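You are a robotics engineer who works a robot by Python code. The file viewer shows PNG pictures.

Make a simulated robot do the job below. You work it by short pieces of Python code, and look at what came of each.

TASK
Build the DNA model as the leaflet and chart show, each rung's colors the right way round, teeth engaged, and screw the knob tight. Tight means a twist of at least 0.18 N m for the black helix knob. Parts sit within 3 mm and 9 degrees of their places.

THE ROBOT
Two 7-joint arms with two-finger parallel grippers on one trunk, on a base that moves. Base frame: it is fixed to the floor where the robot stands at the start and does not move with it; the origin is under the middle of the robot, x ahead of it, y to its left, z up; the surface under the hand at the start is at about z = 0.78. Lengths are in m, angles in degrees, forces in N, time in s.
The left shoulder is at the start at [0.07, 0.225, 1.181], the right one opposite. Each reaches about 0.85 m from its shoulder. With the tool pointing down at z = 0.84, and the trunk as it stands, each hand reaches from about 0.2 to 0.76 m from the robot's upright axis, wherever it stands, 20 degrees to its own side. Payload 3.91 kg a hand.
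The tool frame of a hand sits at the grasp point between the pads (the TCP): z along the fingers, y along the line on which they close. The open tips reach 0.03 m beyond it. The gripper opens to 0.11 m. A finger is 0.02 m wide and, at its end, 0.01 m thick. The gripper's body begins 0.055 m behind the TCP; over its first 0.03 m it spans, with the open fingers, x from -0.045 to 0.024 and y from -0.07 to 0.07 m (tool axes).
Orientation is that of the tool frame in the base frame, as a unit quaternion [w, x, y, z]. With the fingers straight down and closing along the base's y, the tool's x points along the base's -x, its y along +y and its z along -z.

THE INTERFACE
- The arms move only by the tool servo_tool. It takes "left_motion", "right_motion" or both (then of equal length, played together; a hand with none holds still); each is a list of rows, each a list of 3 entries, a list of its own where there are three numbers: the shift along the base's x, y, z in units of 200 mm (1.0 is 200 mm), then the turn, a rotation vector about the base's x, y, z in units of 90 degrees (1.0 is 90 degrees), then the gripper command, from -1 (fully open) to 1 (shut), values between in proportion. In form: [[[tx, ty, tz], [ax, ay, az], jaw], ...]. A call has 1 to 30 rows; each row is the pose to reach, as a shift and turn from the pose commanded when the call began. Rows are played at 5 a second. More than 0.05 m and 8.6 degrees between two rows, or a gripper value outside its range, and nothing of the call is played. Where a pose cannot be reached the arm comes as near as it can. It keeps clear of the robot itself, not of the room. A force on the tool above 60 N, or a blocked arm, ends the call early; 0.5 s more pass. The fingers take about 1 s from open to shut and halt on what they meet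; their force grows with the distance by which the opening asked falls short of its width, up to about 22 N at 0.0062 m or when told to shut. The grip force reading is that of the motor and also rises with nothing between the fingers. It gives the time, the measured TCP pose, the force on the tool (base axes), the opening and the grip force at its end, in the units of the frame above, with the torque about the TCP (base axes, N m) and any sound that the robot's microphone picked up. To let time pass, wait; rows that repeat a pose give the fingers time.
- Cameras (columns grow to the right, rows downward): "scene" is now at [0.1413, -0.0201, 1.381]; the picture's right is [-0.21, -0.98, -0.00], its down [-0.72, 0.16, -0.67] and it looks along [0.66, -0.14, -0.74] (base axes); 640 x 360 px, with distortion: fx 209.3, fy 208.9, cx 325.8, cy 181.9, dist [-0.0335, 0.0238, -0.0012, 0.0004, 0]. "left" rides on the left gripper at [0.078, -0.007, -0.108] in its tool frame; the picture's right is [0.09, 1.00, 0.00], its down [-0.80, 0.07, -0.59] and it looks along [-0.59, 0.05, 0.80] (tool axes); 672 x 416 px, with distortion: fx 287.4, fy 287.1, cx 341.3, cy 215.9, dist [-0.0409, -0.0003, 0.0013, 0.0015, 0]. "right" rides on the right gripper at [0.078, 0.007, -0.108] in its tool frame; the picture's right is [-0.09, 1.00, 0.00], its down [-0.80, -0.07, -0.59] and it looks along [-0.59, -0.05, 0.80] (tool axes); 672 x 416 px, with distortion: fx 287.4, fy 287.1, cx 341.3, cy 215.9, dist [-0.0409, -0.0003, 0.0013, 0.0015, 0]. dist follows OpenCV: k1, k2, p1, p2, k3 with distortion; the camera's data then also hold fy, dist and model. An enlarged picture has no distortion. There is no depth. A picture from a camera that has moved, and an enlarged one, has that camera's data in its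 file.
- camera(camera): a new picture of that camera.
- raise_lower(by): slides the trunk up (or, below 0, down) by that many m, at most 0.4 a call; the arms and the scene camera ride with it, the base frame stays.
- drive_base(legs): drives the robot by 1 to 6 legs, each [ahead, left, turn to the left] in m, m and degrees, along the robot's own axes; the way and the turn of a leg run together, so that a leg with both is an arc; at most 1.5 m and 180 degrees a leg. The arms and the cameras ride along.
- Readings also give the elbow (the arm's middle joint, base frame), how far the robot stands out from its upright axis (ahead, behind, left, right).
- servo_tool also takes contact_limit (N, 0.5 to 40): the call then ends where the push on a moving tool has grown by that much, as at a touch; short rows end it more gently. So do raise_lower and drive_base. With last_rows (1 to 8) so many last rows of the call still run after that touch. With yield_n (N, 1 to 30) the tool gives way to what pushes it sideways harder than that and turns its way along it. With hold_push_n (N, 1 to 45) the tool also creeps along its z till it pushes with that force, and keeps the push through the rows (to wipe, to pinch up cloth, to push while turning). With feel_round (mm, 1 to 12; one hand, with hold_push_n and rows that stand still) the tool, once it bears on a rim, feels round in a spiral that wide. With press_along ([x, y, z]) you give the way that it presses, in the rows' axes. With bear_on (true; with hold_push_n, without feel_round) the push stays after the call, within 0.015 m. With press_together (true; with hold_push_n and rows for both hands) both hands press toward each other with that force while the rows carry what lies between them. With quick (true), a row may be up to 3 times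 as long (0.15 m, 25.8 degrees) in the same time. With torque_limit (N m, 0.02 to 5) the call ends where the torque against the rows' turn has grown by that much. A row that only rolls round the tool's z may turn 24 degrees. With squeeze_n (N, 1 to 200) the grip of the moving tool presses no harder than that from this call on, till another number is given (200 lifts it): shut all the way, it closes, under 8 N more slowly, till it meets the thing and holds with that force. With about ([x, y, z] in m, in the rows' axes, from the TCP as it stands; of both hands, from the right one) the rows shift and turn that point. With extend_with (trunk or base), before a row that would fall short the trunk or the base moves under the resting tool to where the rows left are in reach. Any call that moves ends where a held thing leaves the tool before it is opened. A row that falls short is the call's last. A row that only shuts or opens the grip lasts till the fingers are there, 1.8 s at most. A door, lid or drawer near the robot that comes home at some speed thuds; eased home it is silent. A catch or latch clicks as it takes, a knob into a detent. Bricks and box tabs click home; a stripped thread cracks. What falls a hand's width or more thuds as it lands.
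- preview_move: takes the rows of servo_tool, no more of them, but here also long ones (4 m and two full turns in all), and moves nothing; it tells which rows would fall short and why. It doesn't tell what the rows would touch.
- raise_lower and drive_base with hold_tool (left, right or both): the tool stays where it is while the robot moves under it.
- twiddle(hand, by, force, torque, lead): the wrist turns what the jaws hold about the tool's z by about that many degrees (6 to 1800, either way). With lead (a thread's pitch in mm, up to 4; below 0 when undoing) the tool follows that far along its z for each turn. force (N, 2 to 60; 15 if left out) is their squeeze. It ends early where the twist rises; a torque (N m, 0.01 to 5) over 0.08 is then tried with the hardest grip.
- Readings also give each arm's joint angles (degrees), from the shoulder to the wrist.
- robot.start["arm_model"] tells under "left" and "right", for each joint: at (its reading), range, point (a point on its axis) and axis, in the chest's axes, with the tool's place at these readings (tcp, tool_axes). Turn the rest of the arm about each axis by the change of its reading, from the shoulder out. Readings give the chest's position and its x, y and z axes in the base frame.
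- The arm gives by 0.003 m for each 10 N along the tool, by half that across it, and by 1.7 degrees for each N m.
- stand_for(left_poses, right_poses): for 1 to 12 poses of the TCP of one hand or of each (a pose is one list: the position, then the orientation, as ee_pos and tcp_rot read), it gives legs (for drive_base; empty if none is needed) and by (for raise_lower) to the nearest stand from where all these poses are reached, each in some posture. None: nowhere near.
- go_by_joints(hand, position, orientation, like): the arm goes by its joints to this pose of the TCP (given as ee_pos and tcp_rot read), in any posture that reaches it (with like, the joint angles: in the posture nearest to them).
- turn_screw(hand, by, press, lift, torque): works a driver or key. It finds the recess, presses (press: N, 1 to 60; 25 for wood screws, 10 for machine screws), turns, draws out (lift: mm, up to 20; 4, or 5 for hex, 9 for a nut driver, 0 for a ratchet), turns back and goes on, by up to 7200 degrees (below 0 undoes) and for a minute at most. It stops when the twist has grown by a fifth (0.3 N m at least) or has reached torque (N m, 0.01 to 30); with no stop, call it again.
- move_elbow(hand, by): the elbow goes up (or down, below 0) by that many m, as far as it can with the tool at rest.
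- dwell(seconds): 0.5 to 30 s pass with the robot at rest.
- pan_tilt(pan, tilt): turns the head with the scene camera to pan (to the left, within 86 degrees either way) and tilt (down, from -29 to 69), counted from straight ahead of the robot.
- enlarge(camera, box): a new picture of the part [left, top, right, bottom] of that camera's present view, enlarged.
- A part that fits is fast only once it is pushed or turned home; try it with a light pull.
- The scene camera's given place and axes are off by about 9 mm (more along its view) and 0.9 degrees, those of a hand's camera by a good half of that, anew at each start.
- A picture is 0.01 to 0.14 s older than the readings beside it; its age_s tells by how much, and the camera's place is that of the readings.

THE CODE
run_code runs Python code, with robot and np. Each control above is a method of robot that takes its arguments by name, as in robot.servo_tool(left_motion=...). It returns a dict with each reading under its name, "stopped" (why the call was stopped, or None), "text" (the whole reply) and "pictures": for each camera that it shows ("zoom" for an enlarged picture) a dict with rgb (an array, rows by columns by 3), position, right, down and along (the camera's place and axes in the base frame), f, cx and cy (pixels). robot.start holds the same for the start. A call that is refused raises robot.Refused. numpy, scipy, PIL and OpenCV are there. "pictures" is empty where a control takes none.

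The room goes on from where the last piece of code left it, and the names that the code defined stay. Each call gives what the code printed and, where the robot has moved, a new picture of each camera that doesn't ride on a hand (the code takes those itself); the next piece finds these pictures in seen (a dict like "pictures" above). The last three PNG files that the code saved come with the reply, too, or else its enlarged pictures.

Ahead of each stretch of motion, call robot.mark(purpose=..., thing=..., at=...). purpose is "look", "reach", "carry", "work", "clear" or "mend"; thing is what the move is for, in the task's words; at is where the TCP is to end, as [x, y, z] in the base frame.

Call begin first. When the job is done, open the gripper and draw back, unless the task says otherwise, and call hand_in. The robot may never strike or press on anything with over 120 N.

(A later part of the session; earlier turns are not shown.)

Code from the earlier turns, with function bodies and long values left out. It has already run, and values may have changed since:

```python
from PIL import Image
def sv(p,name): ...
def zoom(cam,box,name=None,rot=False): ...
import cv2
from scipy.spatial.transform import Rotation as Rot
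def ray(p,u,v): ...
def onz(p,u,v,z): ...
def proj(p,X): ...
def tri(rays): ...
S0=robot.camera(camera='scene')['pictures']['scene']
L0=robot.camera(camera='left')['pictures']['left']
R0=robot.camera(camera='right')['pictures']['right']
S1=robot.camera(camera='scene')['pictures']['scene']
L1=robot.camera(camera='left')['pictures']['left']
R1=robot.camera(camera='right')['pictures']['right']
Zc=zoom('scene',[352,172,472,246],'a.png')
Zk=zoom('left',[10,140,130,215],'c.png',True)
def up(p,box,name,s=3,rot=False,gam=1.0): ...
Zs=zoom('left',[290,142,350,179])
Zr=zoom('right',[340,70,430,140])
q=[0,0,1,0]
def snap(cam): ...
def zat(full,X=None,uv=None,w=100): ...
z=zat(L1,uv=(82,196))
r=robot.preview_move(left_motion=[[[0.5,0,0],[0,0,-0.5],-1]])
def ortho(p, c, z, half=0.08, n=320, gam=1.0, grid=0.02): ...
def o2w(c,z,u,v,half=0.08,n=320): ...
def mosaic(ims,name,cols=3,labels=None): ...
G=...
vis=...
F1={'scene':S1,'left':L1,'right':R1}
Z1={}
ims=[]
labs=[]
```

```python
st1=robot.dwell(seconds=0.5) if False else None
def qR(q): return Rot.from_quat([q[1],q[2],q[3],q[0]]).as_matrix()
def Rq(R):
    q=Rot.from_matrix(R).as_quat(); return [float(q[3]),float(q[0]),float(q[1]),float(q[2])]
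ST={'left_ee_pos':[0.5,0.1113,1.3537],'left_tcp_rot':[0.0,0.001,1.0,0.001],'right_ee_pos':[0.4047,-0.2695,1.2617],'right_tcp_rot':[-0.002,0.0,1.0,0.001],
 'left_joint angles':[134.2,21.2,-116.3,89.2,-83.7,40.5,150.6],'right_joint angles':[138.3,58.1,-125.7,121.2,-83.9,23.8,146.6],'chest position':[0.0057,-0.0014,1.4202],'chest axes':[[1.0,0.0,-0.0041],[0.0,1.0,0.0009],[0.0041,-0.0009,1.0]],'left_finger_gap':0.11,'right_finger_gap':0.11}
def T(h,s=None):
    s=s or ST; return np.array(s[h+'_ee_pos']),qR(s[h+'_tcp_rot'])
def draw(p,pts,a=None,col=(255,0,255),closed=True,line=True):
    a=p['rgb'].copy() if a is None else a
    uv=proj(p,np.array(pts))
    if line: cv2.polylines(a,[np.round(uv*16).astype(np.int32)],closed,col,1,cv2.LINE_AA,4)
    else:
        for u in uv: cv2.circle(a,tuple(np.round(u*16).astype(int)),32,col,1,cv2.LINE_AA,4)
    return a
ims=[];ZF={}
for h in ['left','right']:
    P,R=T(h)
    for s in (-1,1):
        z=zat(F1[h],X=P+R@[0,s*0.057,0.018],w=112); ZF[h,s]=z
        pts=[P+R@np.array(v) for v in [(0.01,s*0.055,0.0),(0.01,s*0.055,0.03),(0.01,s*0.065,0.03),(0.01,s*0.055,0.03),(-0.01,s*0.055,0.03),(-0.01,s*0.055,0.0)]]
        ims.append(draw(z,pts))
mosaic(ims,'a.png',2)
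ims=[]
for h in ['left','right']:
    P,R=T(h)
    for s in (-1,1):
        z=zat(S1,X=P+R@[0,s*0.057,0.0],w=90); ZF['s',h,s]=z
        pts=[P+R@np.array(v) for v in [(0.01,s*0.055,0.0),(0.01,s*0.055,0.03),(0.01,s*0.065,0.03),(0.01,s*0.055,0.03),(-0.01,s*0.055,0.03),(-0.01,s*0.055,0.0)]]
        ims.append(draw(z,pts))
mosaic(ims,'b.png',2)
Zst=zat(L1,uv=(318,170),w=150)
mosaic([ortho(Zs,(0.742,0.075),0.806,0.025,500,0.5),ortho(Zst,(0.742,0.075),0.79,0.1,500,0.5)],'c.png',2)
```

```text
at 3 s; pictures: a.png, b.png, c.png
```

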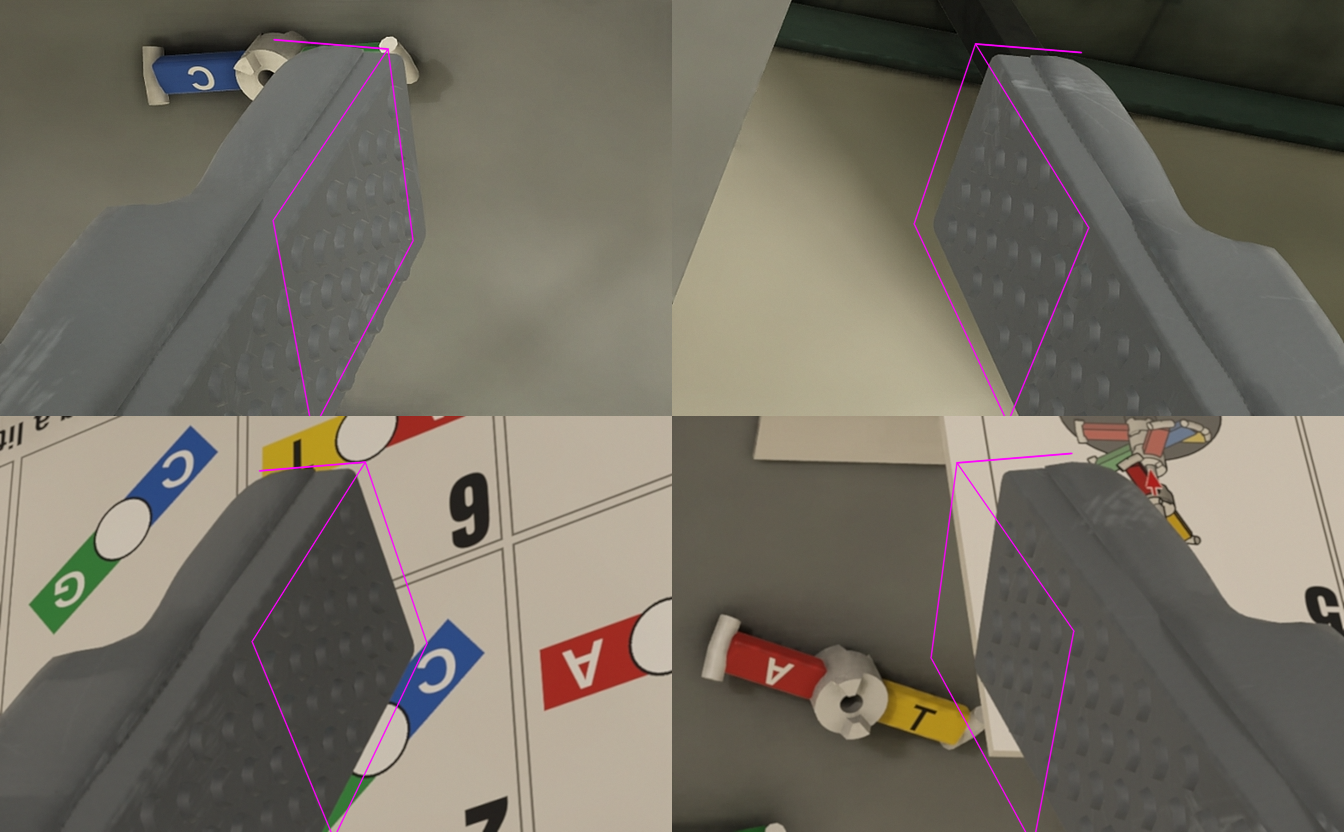

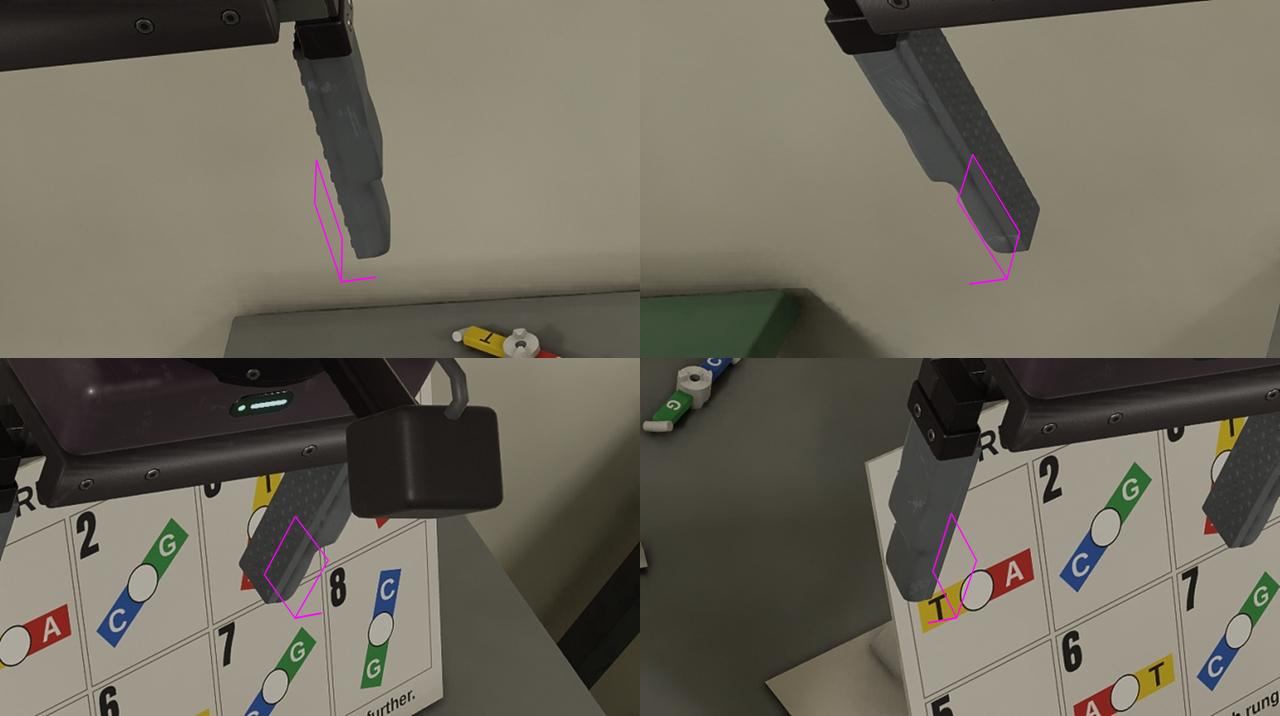

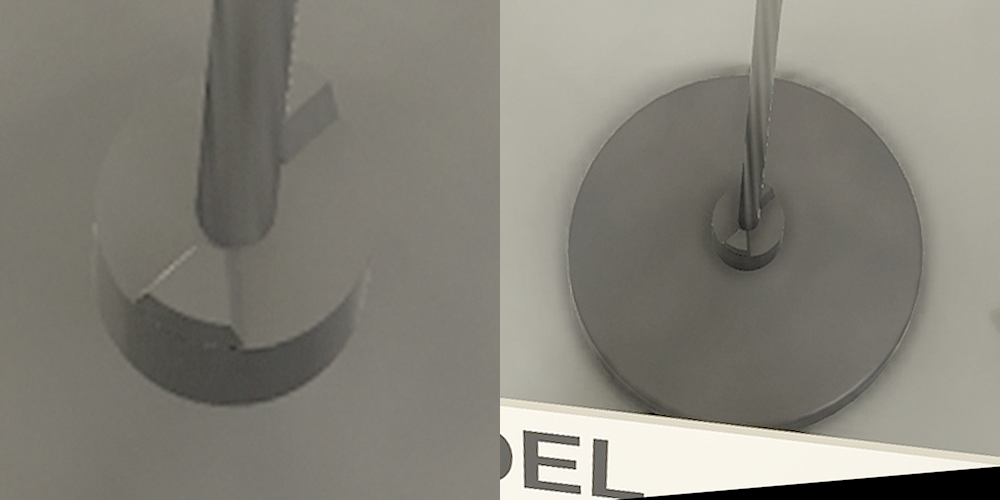

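```python
from scipy.optimize import least_squares
CAL={c:np.zeros(6) for c in ['scene','left','right']}
def Rc(p):
    M=np.stack([p['right'],p['down'],p['along']],1); U,_,Vt=np.linalg.svd(M); return U@Vt
def fix(p,cal=None):
    if p.get('fixed'): p=p['raw']
    c=(cal or CAL)[p['cam']]; R=Rc(p); q=dict(p)
    q['position']=np.array(p['position'])+R@c[3:]; R2=R@Rot.from_rotvec(c[:3]).as_matrix()
    q['right'],q['down'],q['along']=R2.T; q['fixed']=True; q['raw']=p; return q
OBS=[]
def obs(p,uv,pid,sig=0.0006,tool=None):
    if p.get('fixed'): p=p['raw']
    o,d=ray(p,*uv); R=Rc(p); OBS.append(dict(cam=p['cam'],o=o,R=R,d=R.T@d,pid=pid,sig=sig,tool=tool))
hp={'scene':dict(AT_near=(159,141),GC_mid=(165,133),AT_far=(165.5,121),GC_far=(167,135),GC2=(166,140),spacer=(150,162)),
'left':dict(AT_near=(155,165),AT_mid=(147,160),GC_mid=(158,157),AT_far=(157,150),GC_far=(158,160),AT_r=(155,157),GC_r=(138,162)),
'right':dict(AT_near=(159,150),AT_mid=(146,135),GC_mid=(160,126),spacer=(159,169))}
for c in hp:
    for n,uv in hp[c].items(): obs(Z1[c,n],proj(Z1[c,n],o2w(G[n],0.804,*uv))[0],n,0.001)
for key,pts in {('left',-1):[(401,55),(427,236)],('left',1):[(319,54),(259,224)],('right',-1):[(356,52),(415,236)],('right',1):[(330,55),(302,247)],('s','left',-1):[(356,259),None],('s','left',1):[(389,251),(400,210)],('s','right',-1):[(266,245),(239,207)],('s','right',1):[(284,241),None]}.items():
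    h,s=key[-2:]
    for sx,uv in zip((1,-1),pts):
        if uv: obs(ZF[key],uv,'tip',0.0015 if len(key)==2 else 0.002,tool=(*T(h),sx,s*0.055))
obs(S0,(396.5,230.5),'spacer',0.004);obs(R0,(300.5,93),'spacer',0.003);obs(S0,(359,213.4),'AT_near',0.004);obs(R0,(397,162),'AT_near',0.003)
PT={n:np.array([*G[n],0.802]) for n in G if n!='knob'}
RUNGS=[n for n in G if n[:2] in('AT','GC')]
def BA(verbose=True):
    global CAL,TIP
    ids=[i for i in PT if any(o['pid']==i for o in OBS)]
    x0=np.concatenate([CAL['scene'],CAL['left'],CAL['right'],[0.0095,0.0295,0.802]]+[PT[i] for i in ids])
    def res(x,det=False):
        cal=dict(scene=x[:6],left=x[6:12],right=x[12:18]); hw,tz,zt=x[18:21]; P=dict(zip(ids,x[21:].reshape(-1,3)))
        E={c:Rot.from_rotvec(cal[c][:3]).as_matrix() for c in cal}; out=[]
        for o in OBS:
            X=P[o['pid']] if o['tool'] is None else o['tool'][0]+o['tool'][1]@[o['tool'][2]*hw,o['tool'][3],tz]
            v=E[o['cam']].T@(o['R'].T@(X-o['o'])-cal[o['cam']][3:]); n=np.linalg.norm(v); e=v/n-o['d']
            out+=list(e/o['sig'])
            if det: print(o['cam'],o['pid'],round(np.linalg.norm(e)*n*1000,2),end=' | ')
        for c,k in (('scene',1),('left',.55),('right',.55)):
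            out+=list(cal[c][:3]/(0.011*k))+list(cal[c][3:]/(0.006*k))
        out+=[(hw-0.0097)/0.0007,(tz-0.03)/0.0007,(zt-0.802)/0.008]+[(P[i][2]-zt)/0.0002 for i in ids if i[:2] in('AT','GC')]
        return np.array(out)
    s=least_squares(res,x0,x_scale=0.001,loss='soft_l1',f_scale=2); x=s.x
    CAL=dict(scene=x[:6],left=x[6:12],right=x[12:18]); TIP=x[18:21]
    sd=np.sqrt(np.diag(np.linalg.pinv(s.jac.T@s.jac)))
    for k,i in enumerate(ids): PT[i]=x[21+3*k:24+3*k]
    if verbose:
        res(x,True);print()
        for c in CAL: print(c,np.degrees(CAL[c][:3]),CAL[c][3:]*1000)
        print(TIP,sd[18:21])
        for k,i in enumerate(ids): print(i,PT[i],sd[21+3*k:24+3*k]*1000)
BA()
ims=[];ZP={}
for key,(F,uv) in {'rodL':(L1,(312,209)),'rodS':(S1,(271.5,175)),'TRl':(L1,(168.5,104)),'TRs':(S1,(333,202))}.items():
    ZP[key]=zat(F,uv=uv,w=60); ims.append(ZP[key]['rgb'])
mosaic(ims,'a.png',2)
ZP['cl']=zoom('left',[50,10,270,146],'b.png'); ZP['cl']['cam']='left'
ZP['cr']=zoom('right',[230,40,580,256],'c.png'); ZP['cr']['cam']='right'
```

```text
scene AT_near 0.06 | scene GC_mid 0.17 | scene AT_far 0.3 | scene GC_far 0.23 | scene GC2 0.0 | scene spacer 0.74 | left AT_near 0.28 | left AT_mid 0.15 | left GC_mid 0.19 | left AT_far 0.15 | left GC_far 0.14 | left AT_r 0.0 | left GC_r 0.0 | right AT_near 0.38 | right AT_mid 0.13 | right GC_mid 0.11 | right spacer 0.28 | left tip 0.16 | left tip 0.13 | left tip 0.04 | left tip 0.05 | right tip 0.18 | right tip 0.29 | right tip 0.07 | right tip 0.17 | scene tip 1.37 | scene tip 0.01 | scene tip 0.26 | scene tip 0.54 | scene tip 0.51 | scene tip 3.77 | scene spacer 5.46 | right spacer 0.94 | scene AT_near 5.26 | right AT_near 1.52 | 
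scene [ 0.2261  0.2633 -0.5544] [ -0.0498   7.5703 -14.765 ]
left [-0.4598 -0.3005 -0.3133] [-0.4276 -1.4437  0.0615]
right [ 0.4935 -0.6711 -0.3239] [ 0.6308 -0.2047  6.9359]
[0.0095 0.0298 0.7967] [0.0001 0.0007 0.0033]
AT_near [ 0.4912 -0.2101  0.7967] [1.8879 1.2232 3.2924]
AT_mid [ 0.6927 -0.1046  0.7967] [2.9322 1.5576 3.298 ]
GC_mid [ 0.7754 -0.1825  0.7967] [3.4464 1.6828 3.3011]
AT_far [0.9934 0.0513 0.7967] [4.9636 2.159  3.3021]
GC_far [ 0.9947 -0.1543  0.7967] [4.8775 2.1743 3.3017]
GC2 [ 0.9446 -0.3267  0.7967] [4.6588 2.6915 3.3011]
AT_r [ 0.916  -0.6062  0.7967] [4.4647 4.1419 3.3011]
GC_r [ 0.8967 -0.7334  0.7967] [4.4163 4.8421 3.3011]
spacer [ 0.4015 -0.3175  0.7903] [1.6445 1.5666 4.9798]
at 3 s; pictures: a.png, b.png, c.png
```

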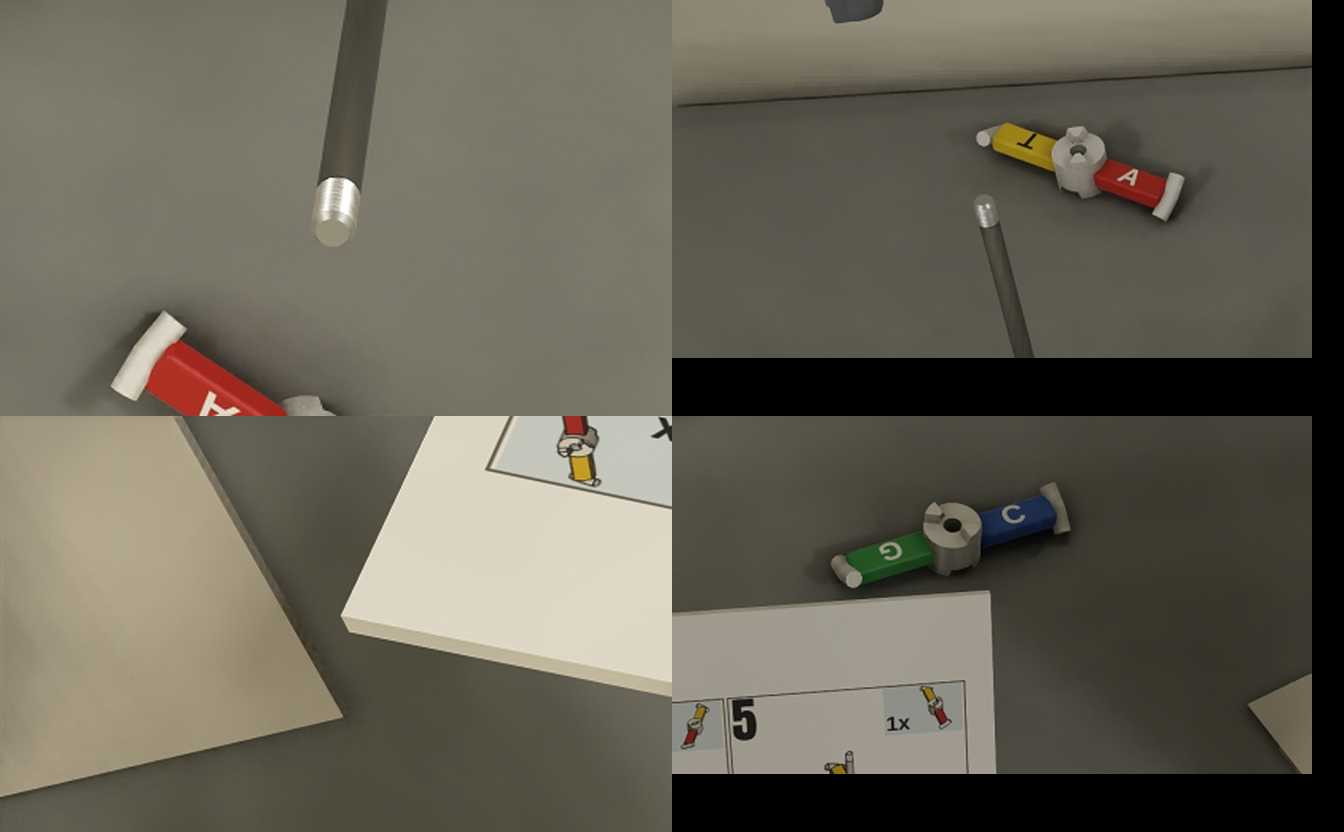

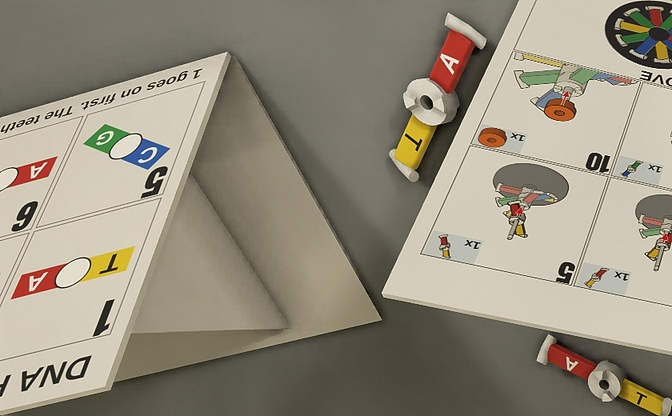

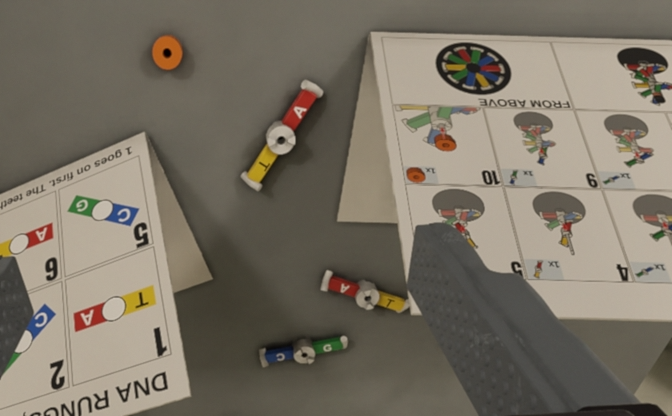

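```python
obs(ZP['rodL'],(333,232.5),'rod',0.0006);obs(ZP['rodS'],(984.5-672,201.5),'rod',0.0008);PT['rod']=np.array([0.75,0.07,1.0])
obs(ZP['TRl'],(341.5,616-416),'lTR',0.0008);obs(ZP['TRs'],(990.5-672,595-416),'lTR',0.001);PT['lTR']=np.array([0.55,-0.135,1.05])
obs(ZP['cl'],(107,391),'cTL',0.0015);obs(ZP['cr'],(190,397),'cTL',0.002);PT['cTL']=np.array([0.62,-0.3,1.05])
Zc['cam']='scene';Zs['cam']='left';Zk['cam']='left';Zr['cam']='right'
obs(Zc,(123,42),'cTL',0.0015)
obs(ZP['cl'],(382,320),'cBL',0.0015);obs(ZP['cr'],(212.5,279),'cBL',0.002);obs(Zc,(54,193),'cBL',0.0015);PT['cBL']=np.array([0.66,-0.29,0.78])
obs(ZP['cl'],(227,52),'cFL',0.002);obs(ZP['cr'],(144,131),'cFL',0.003);obs(Zc,(176,348),'cFL',0.002);PT['cFL']=np.array([0.48,-0.35,0.78])
BA()
zt=TIP[2]-0.022
print('leaf FR',onz(fix(ZP['cr']),372,32,zt),'BR',onz(fix(ZP['cr']),337,221,zt+.002),'TL',onz(fix(L1),443.5,157,PT['lTR'][2]),onz(fix(S1),208.5,210,PT['lTR'][2]),'FL',onz(fix(S1),225,282,zt))
print('chart FR',onz(fix(Zc),495,166,zt))
b=proj(Zs,o2w((0.742,0.075),0.806,235,210,0.025,500))[0]
for z in (0.79,0.795,0.8,0.805): print(onz(fix(Zs),*b,z))
print('knob',onz(fix(Zk),671-365,415-247,zt+0.01))
for uv in [(208,293),(508,264),(240,169)]: print(onz(fix(S1),*uv,zt))
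ims=[]
for h in ['left','right']:
    P,R=T(h); z=fix(zat(S1,X=P+R@[0,0,-0.12],w=260)); a=z['rgb'].copy()
    for zz in (-0.055,-0.085,-0.115):
        a=draw(z,[P+R@np.array(v) for v in [(0.024,0.07,zz),(0.024,-0.07,zz),(-0.045,-0.07,zz),(-0.045,0.07,zz)]],a)
    for zz in (-0.135,-0.19):
        a=draw(z,[P+R@np.array([0.04*np.cos(t),0.04*np.sin(t),zz]) for t in np.linspace(0,6.283,30)],a,(0,255,0))
    a=draw(z,[F1[h]['position']],a,(0,255,255),line=False)
    ims.append(cv2.resize(a[:,140:500],None,fx=2,fy=2,interpolation=cv2.INTER_CUBIC))
mosaic(ims,'a.png',2)
```

```text
scene AT_near 0.18 | scene GC_mid 0.18 | scene AT_far 0.25 | scene GC_far 0.17 | scene GC2 0.0 | scene spacer 0.88 | left AT_near 0.35 | left AT_mid 0.12 | left GC_mid 0.19 | left AT_far 0.12 | left GC_far 0.1 | left AT_r 0.0 | left GC_r 0.0 | right AT_near 0.4 | right AT_mid 0.11 | right GC_mid 0.17 | right spacer 0.33 | left tip 0.15 | left tip 0.13 | left tip 0.03 | left tip 0.04 | right tip 0.17 | right tip 0.3 | right tip 0.06 | right tip 0.18 | scene tip 1.35 | scene tip 0.05 | scene tip 0.31 | scene tip 0.6 | scene tip 0.6 | scene tip 3.69 | scene spacer 5.33 | right spacer 0.94 | scene AT_near 5.36 | right AT_near 1.57 | left rod 0.01 | scene rod 0.05 | left lTR 0.04 | scene lTR 0.15 | left cTL 0.16 | right cTL 0.17 | scene cTL 0.54 | left cBL 0.07 | right cBL 0.11 | scene cBL 0.24 | left cFL 0.42 | right cFL 1.01 | scene cFL 1.18 | 
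scene [ 0.2227  0.2649 -0.5602] [ -0.031    7.5645 -14.9052]
left [-0.4562 -0.2987 -0.3049] [-0.4378 -1.4343  0.0701]
right [ 0.4946 -0.6491 -0.3311] [ 0.571  -0.2008  6.9395]
[0.0095 0.0298 0.7969] [0.0001 0.0007 0.0032]
AT_near [ 0.4911 -0.21    0.7969] [1.8346 1.2081 3.1567]
AT_mid [ 0.6925 -0.1045  0.7969] [2.8399 1.509  3.1628]
GC_mid [ 0.7752 -0.1823  0.7969] [3.3345 1.6586 3.166 ]
AT_far [0.9932 0.0513 0.7969] [4.8016 2.0883 3.167 ]
GC_far [ 0.9945 -0.1542  0.7969] [4.7371 2.1491 3.1667]
GC2 [ 0.9444 -0.3267  0.7969] [4.5208 2.6663 3.1661]
AT_r [ 0.9157 -0.6058  0.7969] [4.3632 4.1016 3.1661]
GC_r [ 0.8964 -0.733   0.7969] [4.3136 4.7841 3.1661]
spacer [ 0.4014 -0.3174  0.7906] [1.5977 1.5307 4.7809]
rod [0.7532 0.0718 1.0062] [3.4868 1.1384 3.824 ]
lTR [ 0.5536 -0.1396  1.0396] [1.5547 1.0928 2.4452]
cTL [ 0.6222 -0.3094  1.0401] [2.1227 1.3167 2.3751]
cBL [ 0.6597 -0.2964  0.777 ] [3.3657 2.1312 4.9449]
cFL [ 0.4743 -0.3523  0.7805] [2.4868 2.6402 5.8768]
leaf FR [ 0.4034 -0.1186  0.7749] BR [ 0.5949 -0.1434  0.7769] TL [0.6024 0.2803 1.0396] [0.6054 0.2816 1.0396] FL [0.4545 0.3012 0.7749]
chart FR [ 0.5992 -0.7616  0.7749]
[0.7597 0.0711 0.79  ]
[0.7571 0.0714 0.795 ]
[0.7546 0.0716 0.8   ]
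[0.7521 0.0718 0.805 ]
knob [ 0.8316 -0.635   0.7849]
[0.4267 0.3591 0.7749]
[ 0.2871 -0.8281  0.7749]
[1.0901 0.2813 0.7749]
at 3 s; pictures: a.png
```

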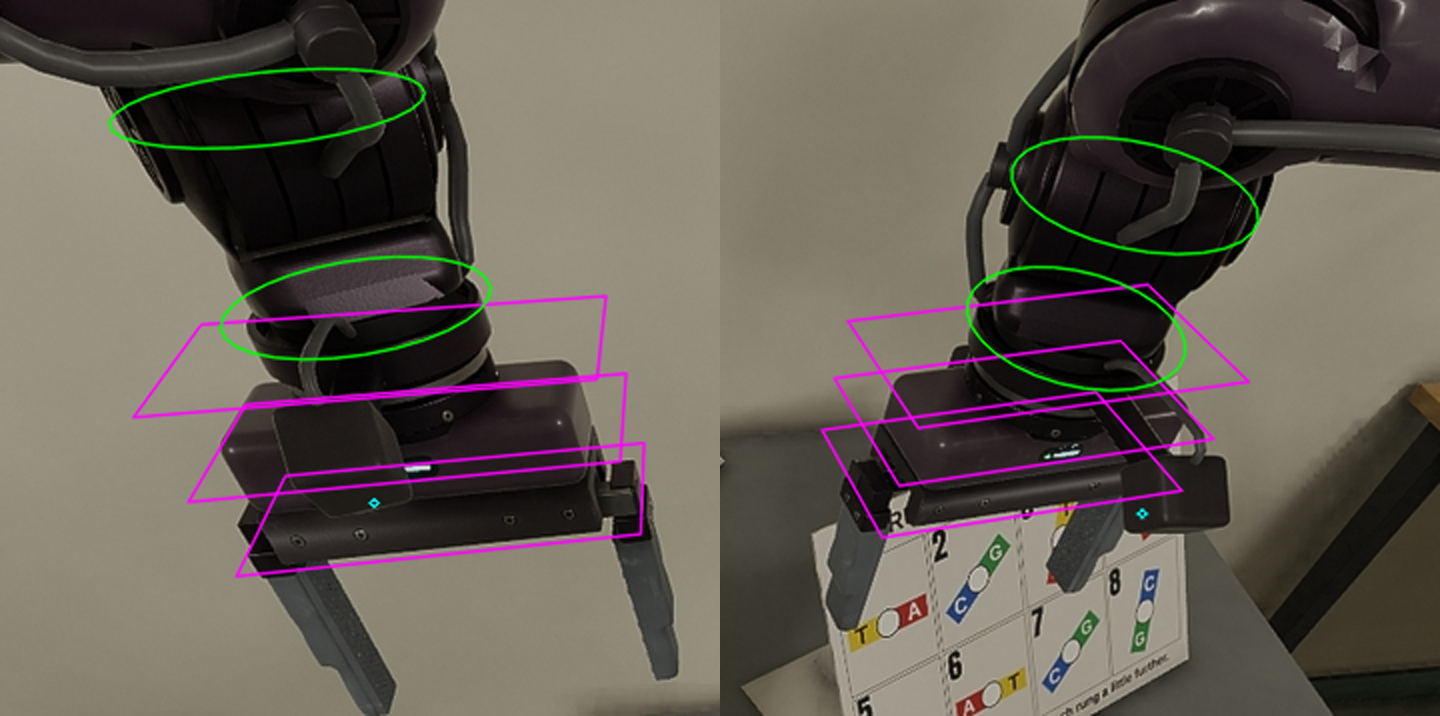

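```python
Za=zat(S1,uv=(190,210),w=170); sv(Za,'a.png')
Zb=zat(S1,uv=(495,185),w=170); sv(Zb,'b.png')
Zd=zat(L1,uv=(440,215),w=200); sv(Zd,'c.png')
for n,uv in [('AT_far',(160,35)),('GC_far',(160,92)),('AT_r',(160,25)),('GC_r',(160,30))]:
    p=Z1['left',n]; print(n,onz(fix(p),*proj(p,o2w(G[n],0.804,*uv))[0],zt))
```

```text
AT_far [1.073  0.0479 0.7749]
GC_far [ 1.0496 -0.164   0.7749]
AT_r [ 1.0024 -0.6325  0.7749]
GC_r [ 0.9825 -0.7731  0.7749]
at 3 s; pictures: a.png, b.png, c.png
```

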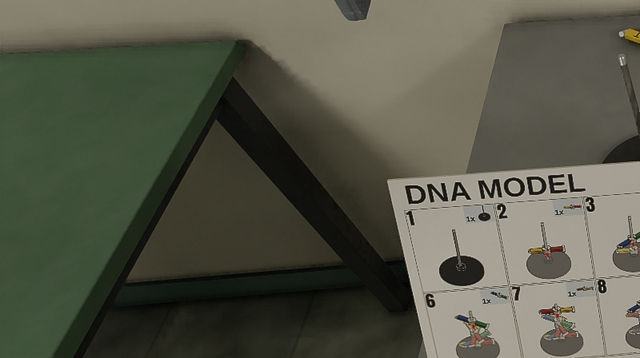

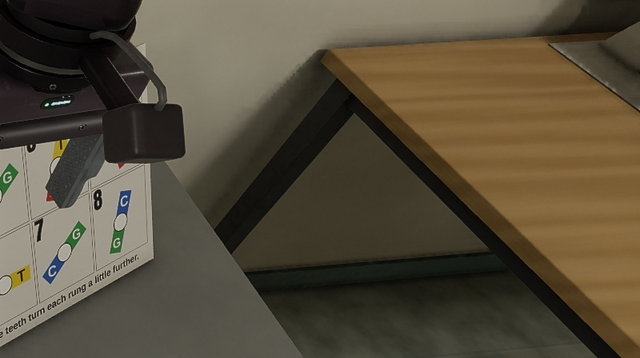

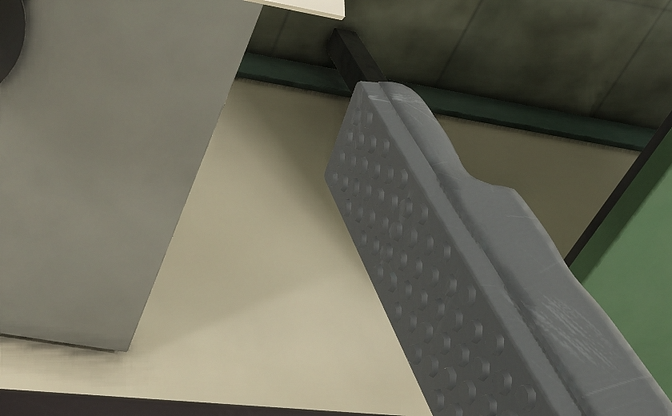

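```python
nW=np.array([np.cos(np.radians(-6.3)),np.sin(np.radians(-6.3)),0])
print('table back',[nW@p for p in ([1.073,0.0479,0],[1.0496,-0.164,0],[1.0024,-0.6325,0],[0.9825,-0.7731,0])])
for p,uv in [(Za,(200,301)),(Za,(350,289)),(Zb,(300,289)),(Zb,(480,274)),(Zd,(280,57)),(Zd,(600,115))]:
    X=onz(fix(p),*uv,0); print('skirting foot',X,nW@X)
print('corner',tri([ray(fix(Za),504,22),ray(fix(Zd),128,351)]))
AM=robot.start['arm_model']
def rodr(a,t):
    K=np.array([[0,-a[2],a[1]],[a[2],0,-a[0]],[-a[1],a[0],0]]); return np.eye(3)+np.sin(t)*K+(1-np.cos(t))*K@K
AX={h:np.array(AM[h]['axis'])/np.linalg.norm(AM[h]['axis'],axis=1)[:,None] for h in AM}; PP={h:np.array(AM[h]['point']) for h in AM}
LIM=np.array(AM['left']['range'])
def fk(h,q,ch):
    R=ch[1].copy(); t=np.array(ch[0],float); pts=[];axs=[]
    for i in range(7):
        pts.append(R@PP[h][i]+t); axs.append(R@AX[h][i])
        Ri=rodr(AX[h][i],np.radians(q[i]-AM[h]['at'][i])); t=t+R@(PP[h][i]-Ri@PP[h][i]); R=R@Ri
    return R@np.array(AM[h]['tcp'])+t,R@np.array(AM[h]['tool_axes']).T,np.array(pts),np.array(axs)
def chest(s=None):
    s=s or ST; return np.array(s['chest position']),np.array(s['chest axes']).T
for h in AM:
    P,R,pts,_=fk(h,ST[h+'_joint angles'],chest()); print(P,T(h)[0],pts[3],R[:,2])
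```

```text
table back [np.float64(1.0612638317021466), np.float64(1.0612578458646882), np.float64(1.0657534135133582), np.float64(1.0614022346392011)]
skirting foot [1.1877 1.1648 0.    ] 1.0527482315242318
skirting foot [1.1503 0.8441 0.    ] 1.0506815063085784
skirting foot [ 0.8683 -1.7473  0.    ] 1.0547682492941473
skirting foot [ 0.813 -2.238  0.   ] 1.0537191803649708
skirting foot [1.1337 0.6325 0.    ] 1.057428181363962
skirting foot [1.1947 1.2315 0.    ] 1.0523431970398271
corner (array([1.08  , 0.2795, 0.7921]), [0.0010454651626479168, 0.0010454651626479365])
[0.4956 0.1111 1.356 ] [0.5    0.1113 1.3537] [0.2825 0.3164 1.6135] [ 0.0021  0.0005 -1.    ]
[ 0.4011 -0.2678  1.2632] [ 0.4047 -0.2695  1.2617] [ 0.1945 -0.4714  1.5413] [-0.0001  0.0013 -1.    ]
at 3 s; pictures: none, as the robot has not moved
```

```python
def ik(h,P,R,ch,q0,wn=0.0,qn=None,it=60,off=None):
    q=np.array(q0,float)
    for k in range(it):
        p,Rr,pts,axs=fk(h,q,ch)
        e=np.concatenate([P-p-(0 if off is None else off),0.3*Rot.from_matrix(R@Rr.T).as_rotvec()])
        if np.linalg.norm(e)<2e-4 and (k>5 or not wn): break
        J=np.concatenate([np.cross(axs,p-pts).T,0.3*axs.T]); free=np.ones(7)
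        for _ in range(3):
            Jf=J*free; Ji=Jf.T@np.linalg.inv(Jf@Jf.T+1e-4*np.eye(6)); dq=np.degrees(Ji@e)
            if wn and k<it-15: dq+=(np.diag(free)-Ji@Jf)@(wn*(qn-q)*free)
            bad=((q+dq<LIM[:,0])&(q<=LIM[:,0]+.01))|((q+dq>LIM[:,1])&(q>=LIM[:,1]-.01))
            if not (bad&(free>0)).any(): break
            free[bad]=0
        m=np.abs(dq).max()
        q=np.clip(q+dq*min(1,20/max(m,1e-9)),LIM[:,0],LIM[:,1])
    return q,np.linalg.norm(e)
ZT=0.776
def rect(o,a,b):
    o=np.array(o);a=np.array(a)-o;b=np.array(b)-o;la=np.linalg.norm(a);a/=la;b-=a*(a@b);lb=np.linalg.norm(b);return o,a,b/lb,la,lb
CARDS={'leaflet':rect([0.403,-0.119,0.776],[0.4545,0.301,0.776],[0.556,-0.139,1.040]),'chart':rect([0.474,-0.352,0.776],[0.599,-0.762,0.776],[0.625,-0.308,1.040])}
ROD=np.array([0.753,0.072,1.006])
def hand_sph(h,P,R,gap=0.04):
    s=-1 if h=='left' else 1; L=[]
    for x in (-0.016,0.0,0.016):
        for y in np.linspace(-0.052,0.052,7):
            for z in (-0.063,-0.078,-0.092): L.append((x,y,z,0.009))
    L+=[(-0.033,0,-0.075,0.012),(0.087,s*0.008,-0.12,0.025),(0.055,s*0.005,-0.125,0.014),(0,0,-0.12,0.037),(0,0,-0.15,0.04)]
    for y in (-1,1):
        for z in (-0.045,-0.025,-0.005): L.append((0,y*(gap/2+0.007),z,0.011))
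    L=np.array(L); return np.c_[P+L[:,:3]@R.T,L[:,3]]
def arm_sph(pts):
    L=[np.r_[pts[1]+(pts[3]-pts[1])*t,0.058] for t in np.linspace(0,1,9)]+[np.r_[pts[3]+(pts[4]-pts[3])*t,0.046] for t in np.linspace(0,1,11)]+[np.r_[pts[4],0.052],np.r_[pts[5],0.05]]
    return np.array(L)
def clr(S):
    X=S[:,:3];r=S[:,3];d={}
    for n,(o,a,b,la,lb) in CARDS.items():
        v=X-o; c=np.clip(v@a,0,la)[:,None]*a+np.clip(v@b,0,lb)[:,None]*b; d[n]=(np.linalg.norm(v-c,axis=1)-r).min()
    d['wall']=(1.064-X@nW-r).min()
    d['rod']=(np.sqrt(((X[:,:2]-ROD[:2])**2).sum(1)+np.maximum(0,X[:,2]-ROD[2])**2)-r-0.004).min()
    return d
def fmt(d): return ' '.join(f'{k}:{v*1000:.0f}' for k,v in d.items() if v<0.08)
def uvec(phi): return np.array([np.cos(np.radians(phi)),np.sin(np.radians(phi)),0])
EZ=np.array([0,0,1.])
def Rtool(phi,th):
    u=uvec(phi);t=np.radians(th);z=-np.sin(t)*u-np.cos(t)*EZ;x=np.cos(t)*u-np.sin(t)*EZ;return np.stack([x,np.cross(z,x),z],1)
def gpose(c,phi,th=16,rg=0.035,dz=0.023):
    R=Rtool(phi,th); return np.array(c)+rg*uvec(phi)-dz*R[:,2],R
def cen(n): return np.array([*PT[n][:2],ZT+0.011])
def lvl(k): return np.array([*ROD[:2],0.80+0.022*(k-0.5)])
POSES={'AT_mid A':gpose(cen('AT_mid'),-111),'GC_mid G':gpose(cen('GC_mid'),97),'GC_mid C':gpose(cen('GC_mid'),-83),'AT_near T':gpose(cen('AT_near'),-36),'AT_near A':gpose(cen('AT_near'),144),'AT_far A':gpose(cen('AT_far'),-125.7),
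'GC_far C':gpose(cen('GC_far'),-96),'GC2 G':gpose(cen('GC2'),134),'AT_r T':gpose(cen('AT_r'),-104),'GC_r hub':gpose(cen('GC_r'),172,0,0)}
for k in range(1,9):
    a=(67.5+36*(k-1)+90)%180-90
    for aa in (a,a-180 if a>0 else a+180):
        POSES[f'r{k} {aa}']=gpose(lvl(k),aa)
for n,(P,R) in POSES.items():
    S=np.r_[hand_sph('right',P,R),[np.r_[P-0.19*R[:,2],0.05]]]
    d=clr(S)
    if n[0]=='r':
        for dz in np.arange(0,0.22,0.02):
            d2=clr(S+[0,0,dz,0]); d={k:min(d[k],d2[k]) for k in d}
    print(n,P,fmt(d))
def CH(x,y,hd,z): return np.array([x+0.01,y,z]),rodr(EZ,np.radians(hd))
seeds=[np.array([a,b,c,60,-30,0,j7]) for a,b,c in [(20,10,0),(40,35,-40),(70,50,-80),(100,40,-120)] for j7 in (-90,90)]
def survey(h,P,R,ch):
    out=[]
    for s in seeds:
        q,e=ik(h,P,R,ch,s)
        if e<1e-3:
            pts=fk(h,q,ch)[2]; out.append((min(clr(arm_sph(pts)[:-1]).values()),q,pts[3]))
    return out
for ch in [CH(0.33,-0.15,0,1.33),CH(0.33,0.05,0,1.33)]:
  print(ch[0])
  for n,(P,R) in POSES.items():
    s=''
    for h in ('left','right'):
        o=survey(h,P,R,ch)
        s+=f' | {h}: '+(f'{min(x[0] for x in o)*1000:.0f}..{max(x[0] for x in o)*1000:.0f} '+str(np.round(max(o,key=lambda x:x[0])[1])) if o else 'no')
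    print(n,s)
```

```text
AT_mid A [ 0.6777 -0.1431  0.8091] leaflet:76 chart:78
GC_mid G [ 0.7701 -0.1413  0.8091] rod:68
GC_mid C [ 0.7802 -0.2234  0.8091] 
AT_near T [ 0.5246 -0.2343  0.8091] chart:7
AT_near A [ 0.4577 -0.1857  0.8091] leaflet:-4
AT_far A [0.969  0.0177 0.8091] wall:49
GC_far C [ 0.9901 -0.1953  0.8091] wall:-3
GC2 G [ 0.9157 -0.2969  0.8091] 
AT_r T [ 0.9057 -0.6459  0.8091] wall:33
GC_r hub [ 0.8964 -0.733   0.81  ] wall:43
r1 67.5 [0.7688 0.1102 0.8331] rod:14
r1 -112.5 [0.7372 0.0338 0.8331] rod:14
r2 -76.5 [0.7627 0.0318 0.8551] rod:14
r2 103.5 [0.7433 0.1122 0.8551] rod:14
r3 -40.5 [0.7844 0.0452 0.8771] rod:14
r3 139.5 [0.7216 0.0988 0.8771] leaflet:18 rod:14
r4 -4.5 [0.7942 0.0688 0.8991] rod:14
r4 175.5 [0.7118 0.0752 0.8991] leaflet:-10 rod:14
r5 31.5 [0.7882 0.0936 0.9211] rod:14
r5 -148.5 [0.7178 0.0504 0.9211] leaflet:17 rod:14
r6 67.5 [0.7688 0.1102 0.9431] rod:19
r6 -112.5 [0.7372 0.0338 0.9431] rod:19
r7 -76.5 [0.7627 0.0318 0.9651] rod:34
r7 103.5 [0.7433 0.1122 0.9651] rod:34
r8 -40.5 [0.7844 0.0452 0.9871] rod:36
r8 139.5 [0.7216 0.0988 0.9871] leaflet:32 rod:36
[ 0.34 -0.15  1.33]
AT_mid A  | left: -45..77 [  57.    1. -104.   75.  -83.  -37. -119.] | right: -44..44 [  74.   16. -128.   97.  -33.  -22.   94.]
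GC_mid G  | left: -45..90 [  78.   13. -129.   82.  -31.   -2.   76.] | right: -15..107 [  65.  -10. -111.   50.  -76.  -18. -121.]
GC_mid C  | left: -14..71 [  48.  -23.  -57.   19.  -65.  -67. -152.] | right: -39..97 [  82.   19. -135.   82.  -28.    7.   59.]
AT_near T  | left: -30..12 [   4.   -5.  -77.   80.   60. -105.  160.] | right: -51..-11 [-30. -14.   3. 107. -84. -93. -69.]
AT_near A  | left: -4..118 [-66. -21. -35. 109.  35. -30. -65.] | right: 11..116 [-37.   5. -63. 104.  83. -44.  15.]
AT_far A  | left: 16..99 [ 58. -14.  18.   2.  47. -37.  18.] | right: no
GC_far C  | left: no | right: no
GC2 G  | left: no | right: -30..135 [  81.   -1. -147.   53.  -43.    8. -156.]
AT_r T  | left: no | right: no
GC_r hub  | left: no | right: no
r1 67.5  | left: 23..86 [ 52.  51. -81.  80. -65.  -2.   0.] | right: no
r1 -112.5  | left: -40..78 [  89.   16. -141.   97.  -53.  -15. -121.] | right: -35..83 [  72.  -15. -120.   62.  -44.   -8.  102.]
r2 -76.5  | left: -46..98 [  88.   17. -134.   87.  -62.   -1.  -95.] | right: 19..99 [  67.  -15. -106.   49.  -56.   -0.   50.]
r2 103.5  | left: -44..94 [  92.   55. -140.  101.  -29.    2.   55.] | right: no
r3 -40.5  | left: -41..112 [  86.   22. -126.   79.  -68.    8.  -73.] | right: no
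r3 139.5  | left: -36..72 [  90.   63. -134.  114.  -32.  -17.   89.] | right: no
r4 -4.5  | left: 114..131 [ 72.  34. -96.  73. -84.  -0. -55.] | right: no
r4 175.5  | left: -21..88 [  86.   59. -127.  121.  -44.  -33.  137.] | right: -12..40 [ 33. -23. -63.  57. -54. -83. 123.]
r5 31.5  | left: 132..148 [ 70.  46. -89.  81. -82.   3. -25.] | right: no
r5 -148.5  | left: -6..127 [  81.   46. -113.  118.  -70.  -34. -167.] | right: -8..127 [  71.  -16. -101.   70.  -68.  -28.  141.]
r6 67.5  | left: 130..164 [  79.   60. -101.   97.  -67.    8.   14.] | right: no
r6 -112.5  | left: -9..166 [ 105.   22. -136.  113.  -62.   -8. -117.] | right: 7..163 [  87.  -11. -113.   78.  -53.   -5.  112.]
r7 -76.5  | left: 186..186 [  93.   28. -116.   99.  -82.   -3.  -96.] | right: 98..183 [ 79.  -9. -98.  65. -66.   1.  61.]
r7 103.5  | left: 5..168 [ 110.   66. -137.  114.  -47.    5.   58.] | right: no
r8 -40.5  | left: 187..192 [ 100.   28. -121.   92.  -78.   14.  -70.] | right: no
r8 139.5  | left: 33..166 [ 107.   73. -130.  127.  -52.  -12.   97.] | right: no
[0.34 0.05 1.33]
AT_mid A  | left: no | right: -9..40 [  81.   49. -140.  107.  -20.  -15.   67.]
GC_mid G  | left: -34..84 [  68.  -22. -127.   43.  -40.    7.   83.] | right: -1..115 [  69.   25. -113.   80.  -68.  -24. -129.]
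GC_mid C  | left: no | right: -12..93 [  86.   42. -144.   82.  -24.   16.   39.]
AT_near T  | left: no | right: -18..9 [ -29.    6.   -2.  108.   84. -105.  134.]
AT_near A  | left: 15..118 [-23. -23. -75.  65.  62. -47. -24.] | right: 114..122 [-27.  61. -69. 124.  48. -59.  75.]
AT_far A  | left: no | right: 44..112 [  65.  -12. -136.   12.  -34.   31.   89.]
GC_far C  | left: no | right: no
GC2 G  | left: no | right: -10..115 [  67.   34. -106.   52.  -50.  -13.  157.]
AT_r T  | left: no | right: no
GC_r hub  | left: no | right: no
r1 67.5  | left: -39..91 [ 59.  27. -91.  79. -62.  -9.  23.] | right: -27..54 [  56.  -23.  -78.   20.  -83.  -40. -115.]
r1 -112.5  | left: -44..84 [  81.  -16. -133.   72.  -63.   -2. -111.] | right: -44..88 [ 59.  28. -99.  93. -49. -25.  76.]
r2 -76.5  | left: -37..98 [  80.  -16. -128.   58.  -71.    9.  -89.] | right: -38..102 [ 61.  24. -93.  83. -61. -12.  39.]
r2 103.5  | left: -35..99 [  85.   27. -129.  100.  -34.   -9.   81.] | right: -36..89 [  68.  -16. -109.   55.  -82.  -17. -118.]
r3 -40.5  | left: -26..110 [  73.   -8. -106.   47.  -84.    1.  -73.] | right: -22..115 [ 60.  13. -80.  65. -80. -11.  -2.]
r3 139.5  | left: -37..87 [  82.   27. -122.  108.  -43.  -27.  123.] | right: -38..93 [  67.   -5. -104.   77.  -84.  -33. -143.]
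r4 -4.5  | left: -17..130 [ 73.   3. -98.  56. -84.   3. -42.] | right: -18..131 [ 71.  -2. -94.  50. -84.   1. -34.]
r4 175.5  | left: -30..99 [  76.   18. -111.  106.  -67.  -35.  172.] | right: -38..96 [  79.    4. -114.   98.  -70.  -30. -171.]
r5 31.5  | left: 131..149 [ 70.  19. -88.  73. -81.  -1.  -5.] | right: -16..145 [  79.  -14. -111.   46.  -84.   13.  -61.]
r5 -148.5  | left: -17..126 [  78.    5. -107.   96.  -83.  -27. -144.] | right: -22..126 [  85.   18. -116.  109.  -56.  -27.  145.]
r6 67.5  | left: -6..168 [ 73.  33. -92.  94. -70.  -2.  37.] | right: 164..166 [  85.  -18. -115.   56.  -84.   11.  -84.]
r6 -112.5  | left: -10..165 [  86.   -5. -112.   84.  -83.   -8. -111.] | right: -8..166 [  93.   24. -121.  109.  -45.  -10.  103.]
r7 -76.5  | left: 184..186 [  90.   -8. -113.   73.  -84.    8.  -87.] | right: 1..185 [ 79.  28. -97.  98. -66.  -2.  54.]
r7 103.5  | left: 12..172 [  99.   33. -124.  113.  -45.   -4.   90.] | right: 159..168 [  90.  -14. -112.   74.  -84.    2. -105.]
r8 -40.5  | left: 199..200 [  93.   -5. -113.   68.  -83.   20.  -61.] | right: 182..198 [  90.   16. -106.   85.  -68.   17.   20.]
r8 139.5  | left: 30..175 [ 75.  35. -92. 119. -73. -26. 128.] | right: -11..169 [  92.   -6. -108.   93.  -84.   -9. -129.]
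at 3 s; pictures: none, as the robot has not moved
```

```python
from scipy.interpolate import PchipInterpolator
LOG=[]
def upd(r):
    global ST
    ST={k:v for k,v in r.items() if k!='pictures'}; LOG.append(ST); return r
def rep(h=None,r=None):
    s=r or ST
    print('t',s.get('time'),'stopped',s.get('stopped'),'base',s.get('robot x, y, heading'),'chest',s.get('chest position'),{k:v for k,v in s.items() if k not in robot.start})
    for k in ([h] if h else ['left','right']):
        print(' ',k,s[k+'_ee_pos'],np.round(ang(T(k,s)[1]),2),'F',s[k+'_ft_force'],'T',s[k+'_torque'],'gap',s[k+'_finger_gap'],s[k+'_gripper_force'],'q',s[k+'_joint angles'],'elb',s[k+'_elbow'],'|',fmt(nowclr(k,s)))
def nowclr(h,s=None):
    s=s or ST; p,_,pts,_=fk(h,s[h+'_joint angles'],chest(s)); P,R=T(h,s); pts[4:]+=P-p
    return clr(np.r_[arm_sph(pts),hand_sph(h,P,R,s[h+'_finger_gap'])])
def RT(phi,th=0,ln=0): return rodr(uvec(phi),np.radians(ln))@Rtool(phi,th)
def ang(R):
    e=Rot.from_matrix(R@np.diag([1,-1,-1])).as_euler('ZXY',degrees=True); return np.array([e[0],e[2],e[1]])
assert np.allclose(ang(RT(50,16,7)),[50,16,7])
PHI={'left':180.,'right':-180.}; GAP={'left':0.11,'right':0.11}
def cur(h):
    P,R=T(h); a=ang(R); a[0]+=360*np.round((PHI[h]-a[0])/360); return np.r_[P,a,GAP[h]]
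def W(P,phi,th,gap,ln=0): return np.r_[P,phi,th,ln,gap]
def path(h,wps,v=0.04,w=8.0,n=None,ease=True):
    K=np.array([cur(h)]+list(wps)); D=np.diff(K,axis=0)
    c=np.maximum(np.maximum(np.linalg.norm(D[:,:3],axis=1)/v,np.linalg.norm(D[:,3:6],axis=1)/w),0.3)
    f=PchipInterpolator(np.r_[0,np.cumsum(c)],K); S=f(np.linspace(0,c.sum(),600)); D=np.diff(S,axis=0)
    s=np.r_[0,np.cumsum(np.maximum(np.maximum(np.linalg.norm(D[:,:3],axis=1)/v,np.linalg.norm(D[:,3:6],axis=1)/w),1e-9))]
    N=max(n or 0,int(np.ceil(s[-1]+(1.4 if ease else 0))),1); wt=np.ones(N)
    if ease and N>=3: wt[0]=0.5; wt[-1]=0.35; wt[-2]=0.75
    t=np.cumsum(wt)/wt.sum()*s[-1]
    return np.stack([np.interp(t,s,S[:,j]) for j in range(7)],1)
def rows_of(K,k0):
    R0=RT(*k0[3:6]); out=[]; prev=np.zeros(3)
    for k in K:
        rv=Rot.from_matrix(RT(*k[3:6])@R0.T).as_rotvec(); a=np.linalg.norm(rv)
        if a>1e-6:
            alt=rv*(a-2*np.pi)/a
            if np.linalg.norm(alt-prev)<np.linalg.norm(rv-prev): rv=alt
        prev=rv; out.append([((k[:3]-k0[:3])/0.2).tolist(),(np.degrees(rv)/90).tolist(),float(np.clip(1-2*k[6]/0.11,-1,1))])
    return out
def check(h,K,q=None,ch=None,show=True):
    q=np.array(ST[h+'_joint angles'] if q is None else q); ch=ch or chest(); D={};em=0;Q=[]
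    for k in K:
        R=RT(*k[3:6]); q,e=ik(h,k[:3],R,ch,q); em=max(em,e);Q.append(q); pts=fk(h,q,ch)[2]
        d=clr(np.r_[arm_sph(pts),hand_sph(h,k[:3],R,max(k[6],0.02))]); D={n:min(d[n],D.get(n,9)) for n in d}
    if show: print(h,len(K),'rows; ikerr',round(em,4),fmt(D),'qend',np.round(q),'elb',pts[3])
    return q
def run(left=None,right=None,dry=False,v=0.04,w=8.0,ease=True,hold=0,**kw):
    wp={h:x for h,x in (('left',left),('right',right)) if x is not None}
    n=max(len(path(h,wp[h],v,w,ease=ease)) for h in wp); K={h:path(h,wp[h],v,w,n,ease) for h in wp}
    if hold: K={h:np.r_[K[h],np.repeat(K[h][-1:],hold,0)] for h in K}; n+=hold
    k0={h:cur(h) for h in wp}
    if dry:
        for h in wp: check(h,K[h])
        st=int(np.ceil(n/30)); idx=list(range(n-1,-1,-st))[::-1]
        print(robot.preview_move(**{h+'_motion':rows_of(K[h][idx],k0[h]) for h in wp})['text']); return K
    for i in range(0,n,30):
        r=upd(robot.servo_tool(**{h+'_motion':rows_of(K[h][i:i+30],k0[h]) for h in wp},**kw))
        for h in wp: k0[h]=K[h][i:i+30][-1]; PHI[h]=k0[h][3]; GAP[h]=k0[h][6]
        if r['stopped']: break
    rep(list(wp)[0] if len(wp)==1 else None); return r
Lw=[W([0.42,0.36,1.26],134,16,0.045)]; Rw=[W([0.42,-0.19,1.22],-111,16,0.045)]
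K=run(Lw,Rw,dry=True)
```

```text
left 11 rows; ikerr 0.0  qend [ 155.   82. -140.  116.  -84.   17.   77.] elb [0.1073 0.5204 1.4609]
right 11 rows; ikerr 0.0001  qend [ 131.   59. -127.  125.  -61.   18.   87.] elb [ 0.2059 -0.4737  1.5229]
every row is in reach
at 3 s; pictures: scene
```

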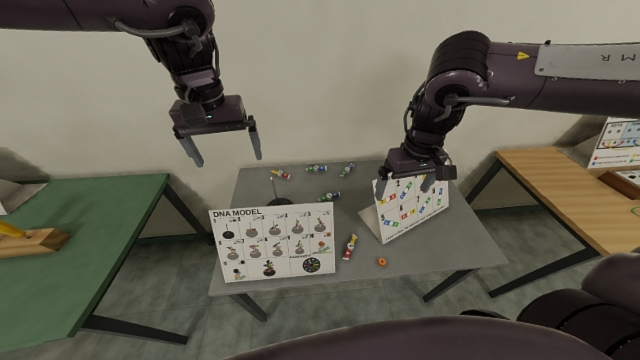

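```python
robot.mark(purpose='reach',thing='rung 1 (A-T) behind the leaflet',at=[0.42,-0.19,1.22])
r=run(Lw,Rw)
S2,L2,R2=snap('scene'),snap('left'),snap('right'); sv(L2,'l.png');sv(R2,'r.png')
zoom('scene',[352,165,482,246],'c.png');
```

```text
t 7.5 stopped None base [-0.0051, -0.0019, -0.0] chest [0.0043, 0.0, 1.4202] {"left joints allow a turn about the tool's z of": [250.0, -90.0], "right joints allow a turn about the tool's z of": [80.0, -260.0]}
  left [0.4173, 0.3595, 1.2617] [134.09  16.06   0.19] F [0.4, -0.4, -0.2] T [0.02, 0.01, 0.01] gap 0.0438 0.0 q [158.8, 83.2, -143.3, 116.5, -84.9, 16.8, 76.9] elb [0.1016, 0.5223, 1.4582] | 
  right [0.42, -0.1897, 1.2216] [-111.09   16.14    0.06] F [-0.7, 0.2, -0.8] T [-0.01, 0.0, 0.02] gap 0.0444 0.0 q [130.4, 60.0, -125.2, 125.5, -62.9, 17.4, 86.7] elb [0.2042, -0.4802, 1.5144] |
at 7 s; pictures: scene, l.png, r.png, c.png
```

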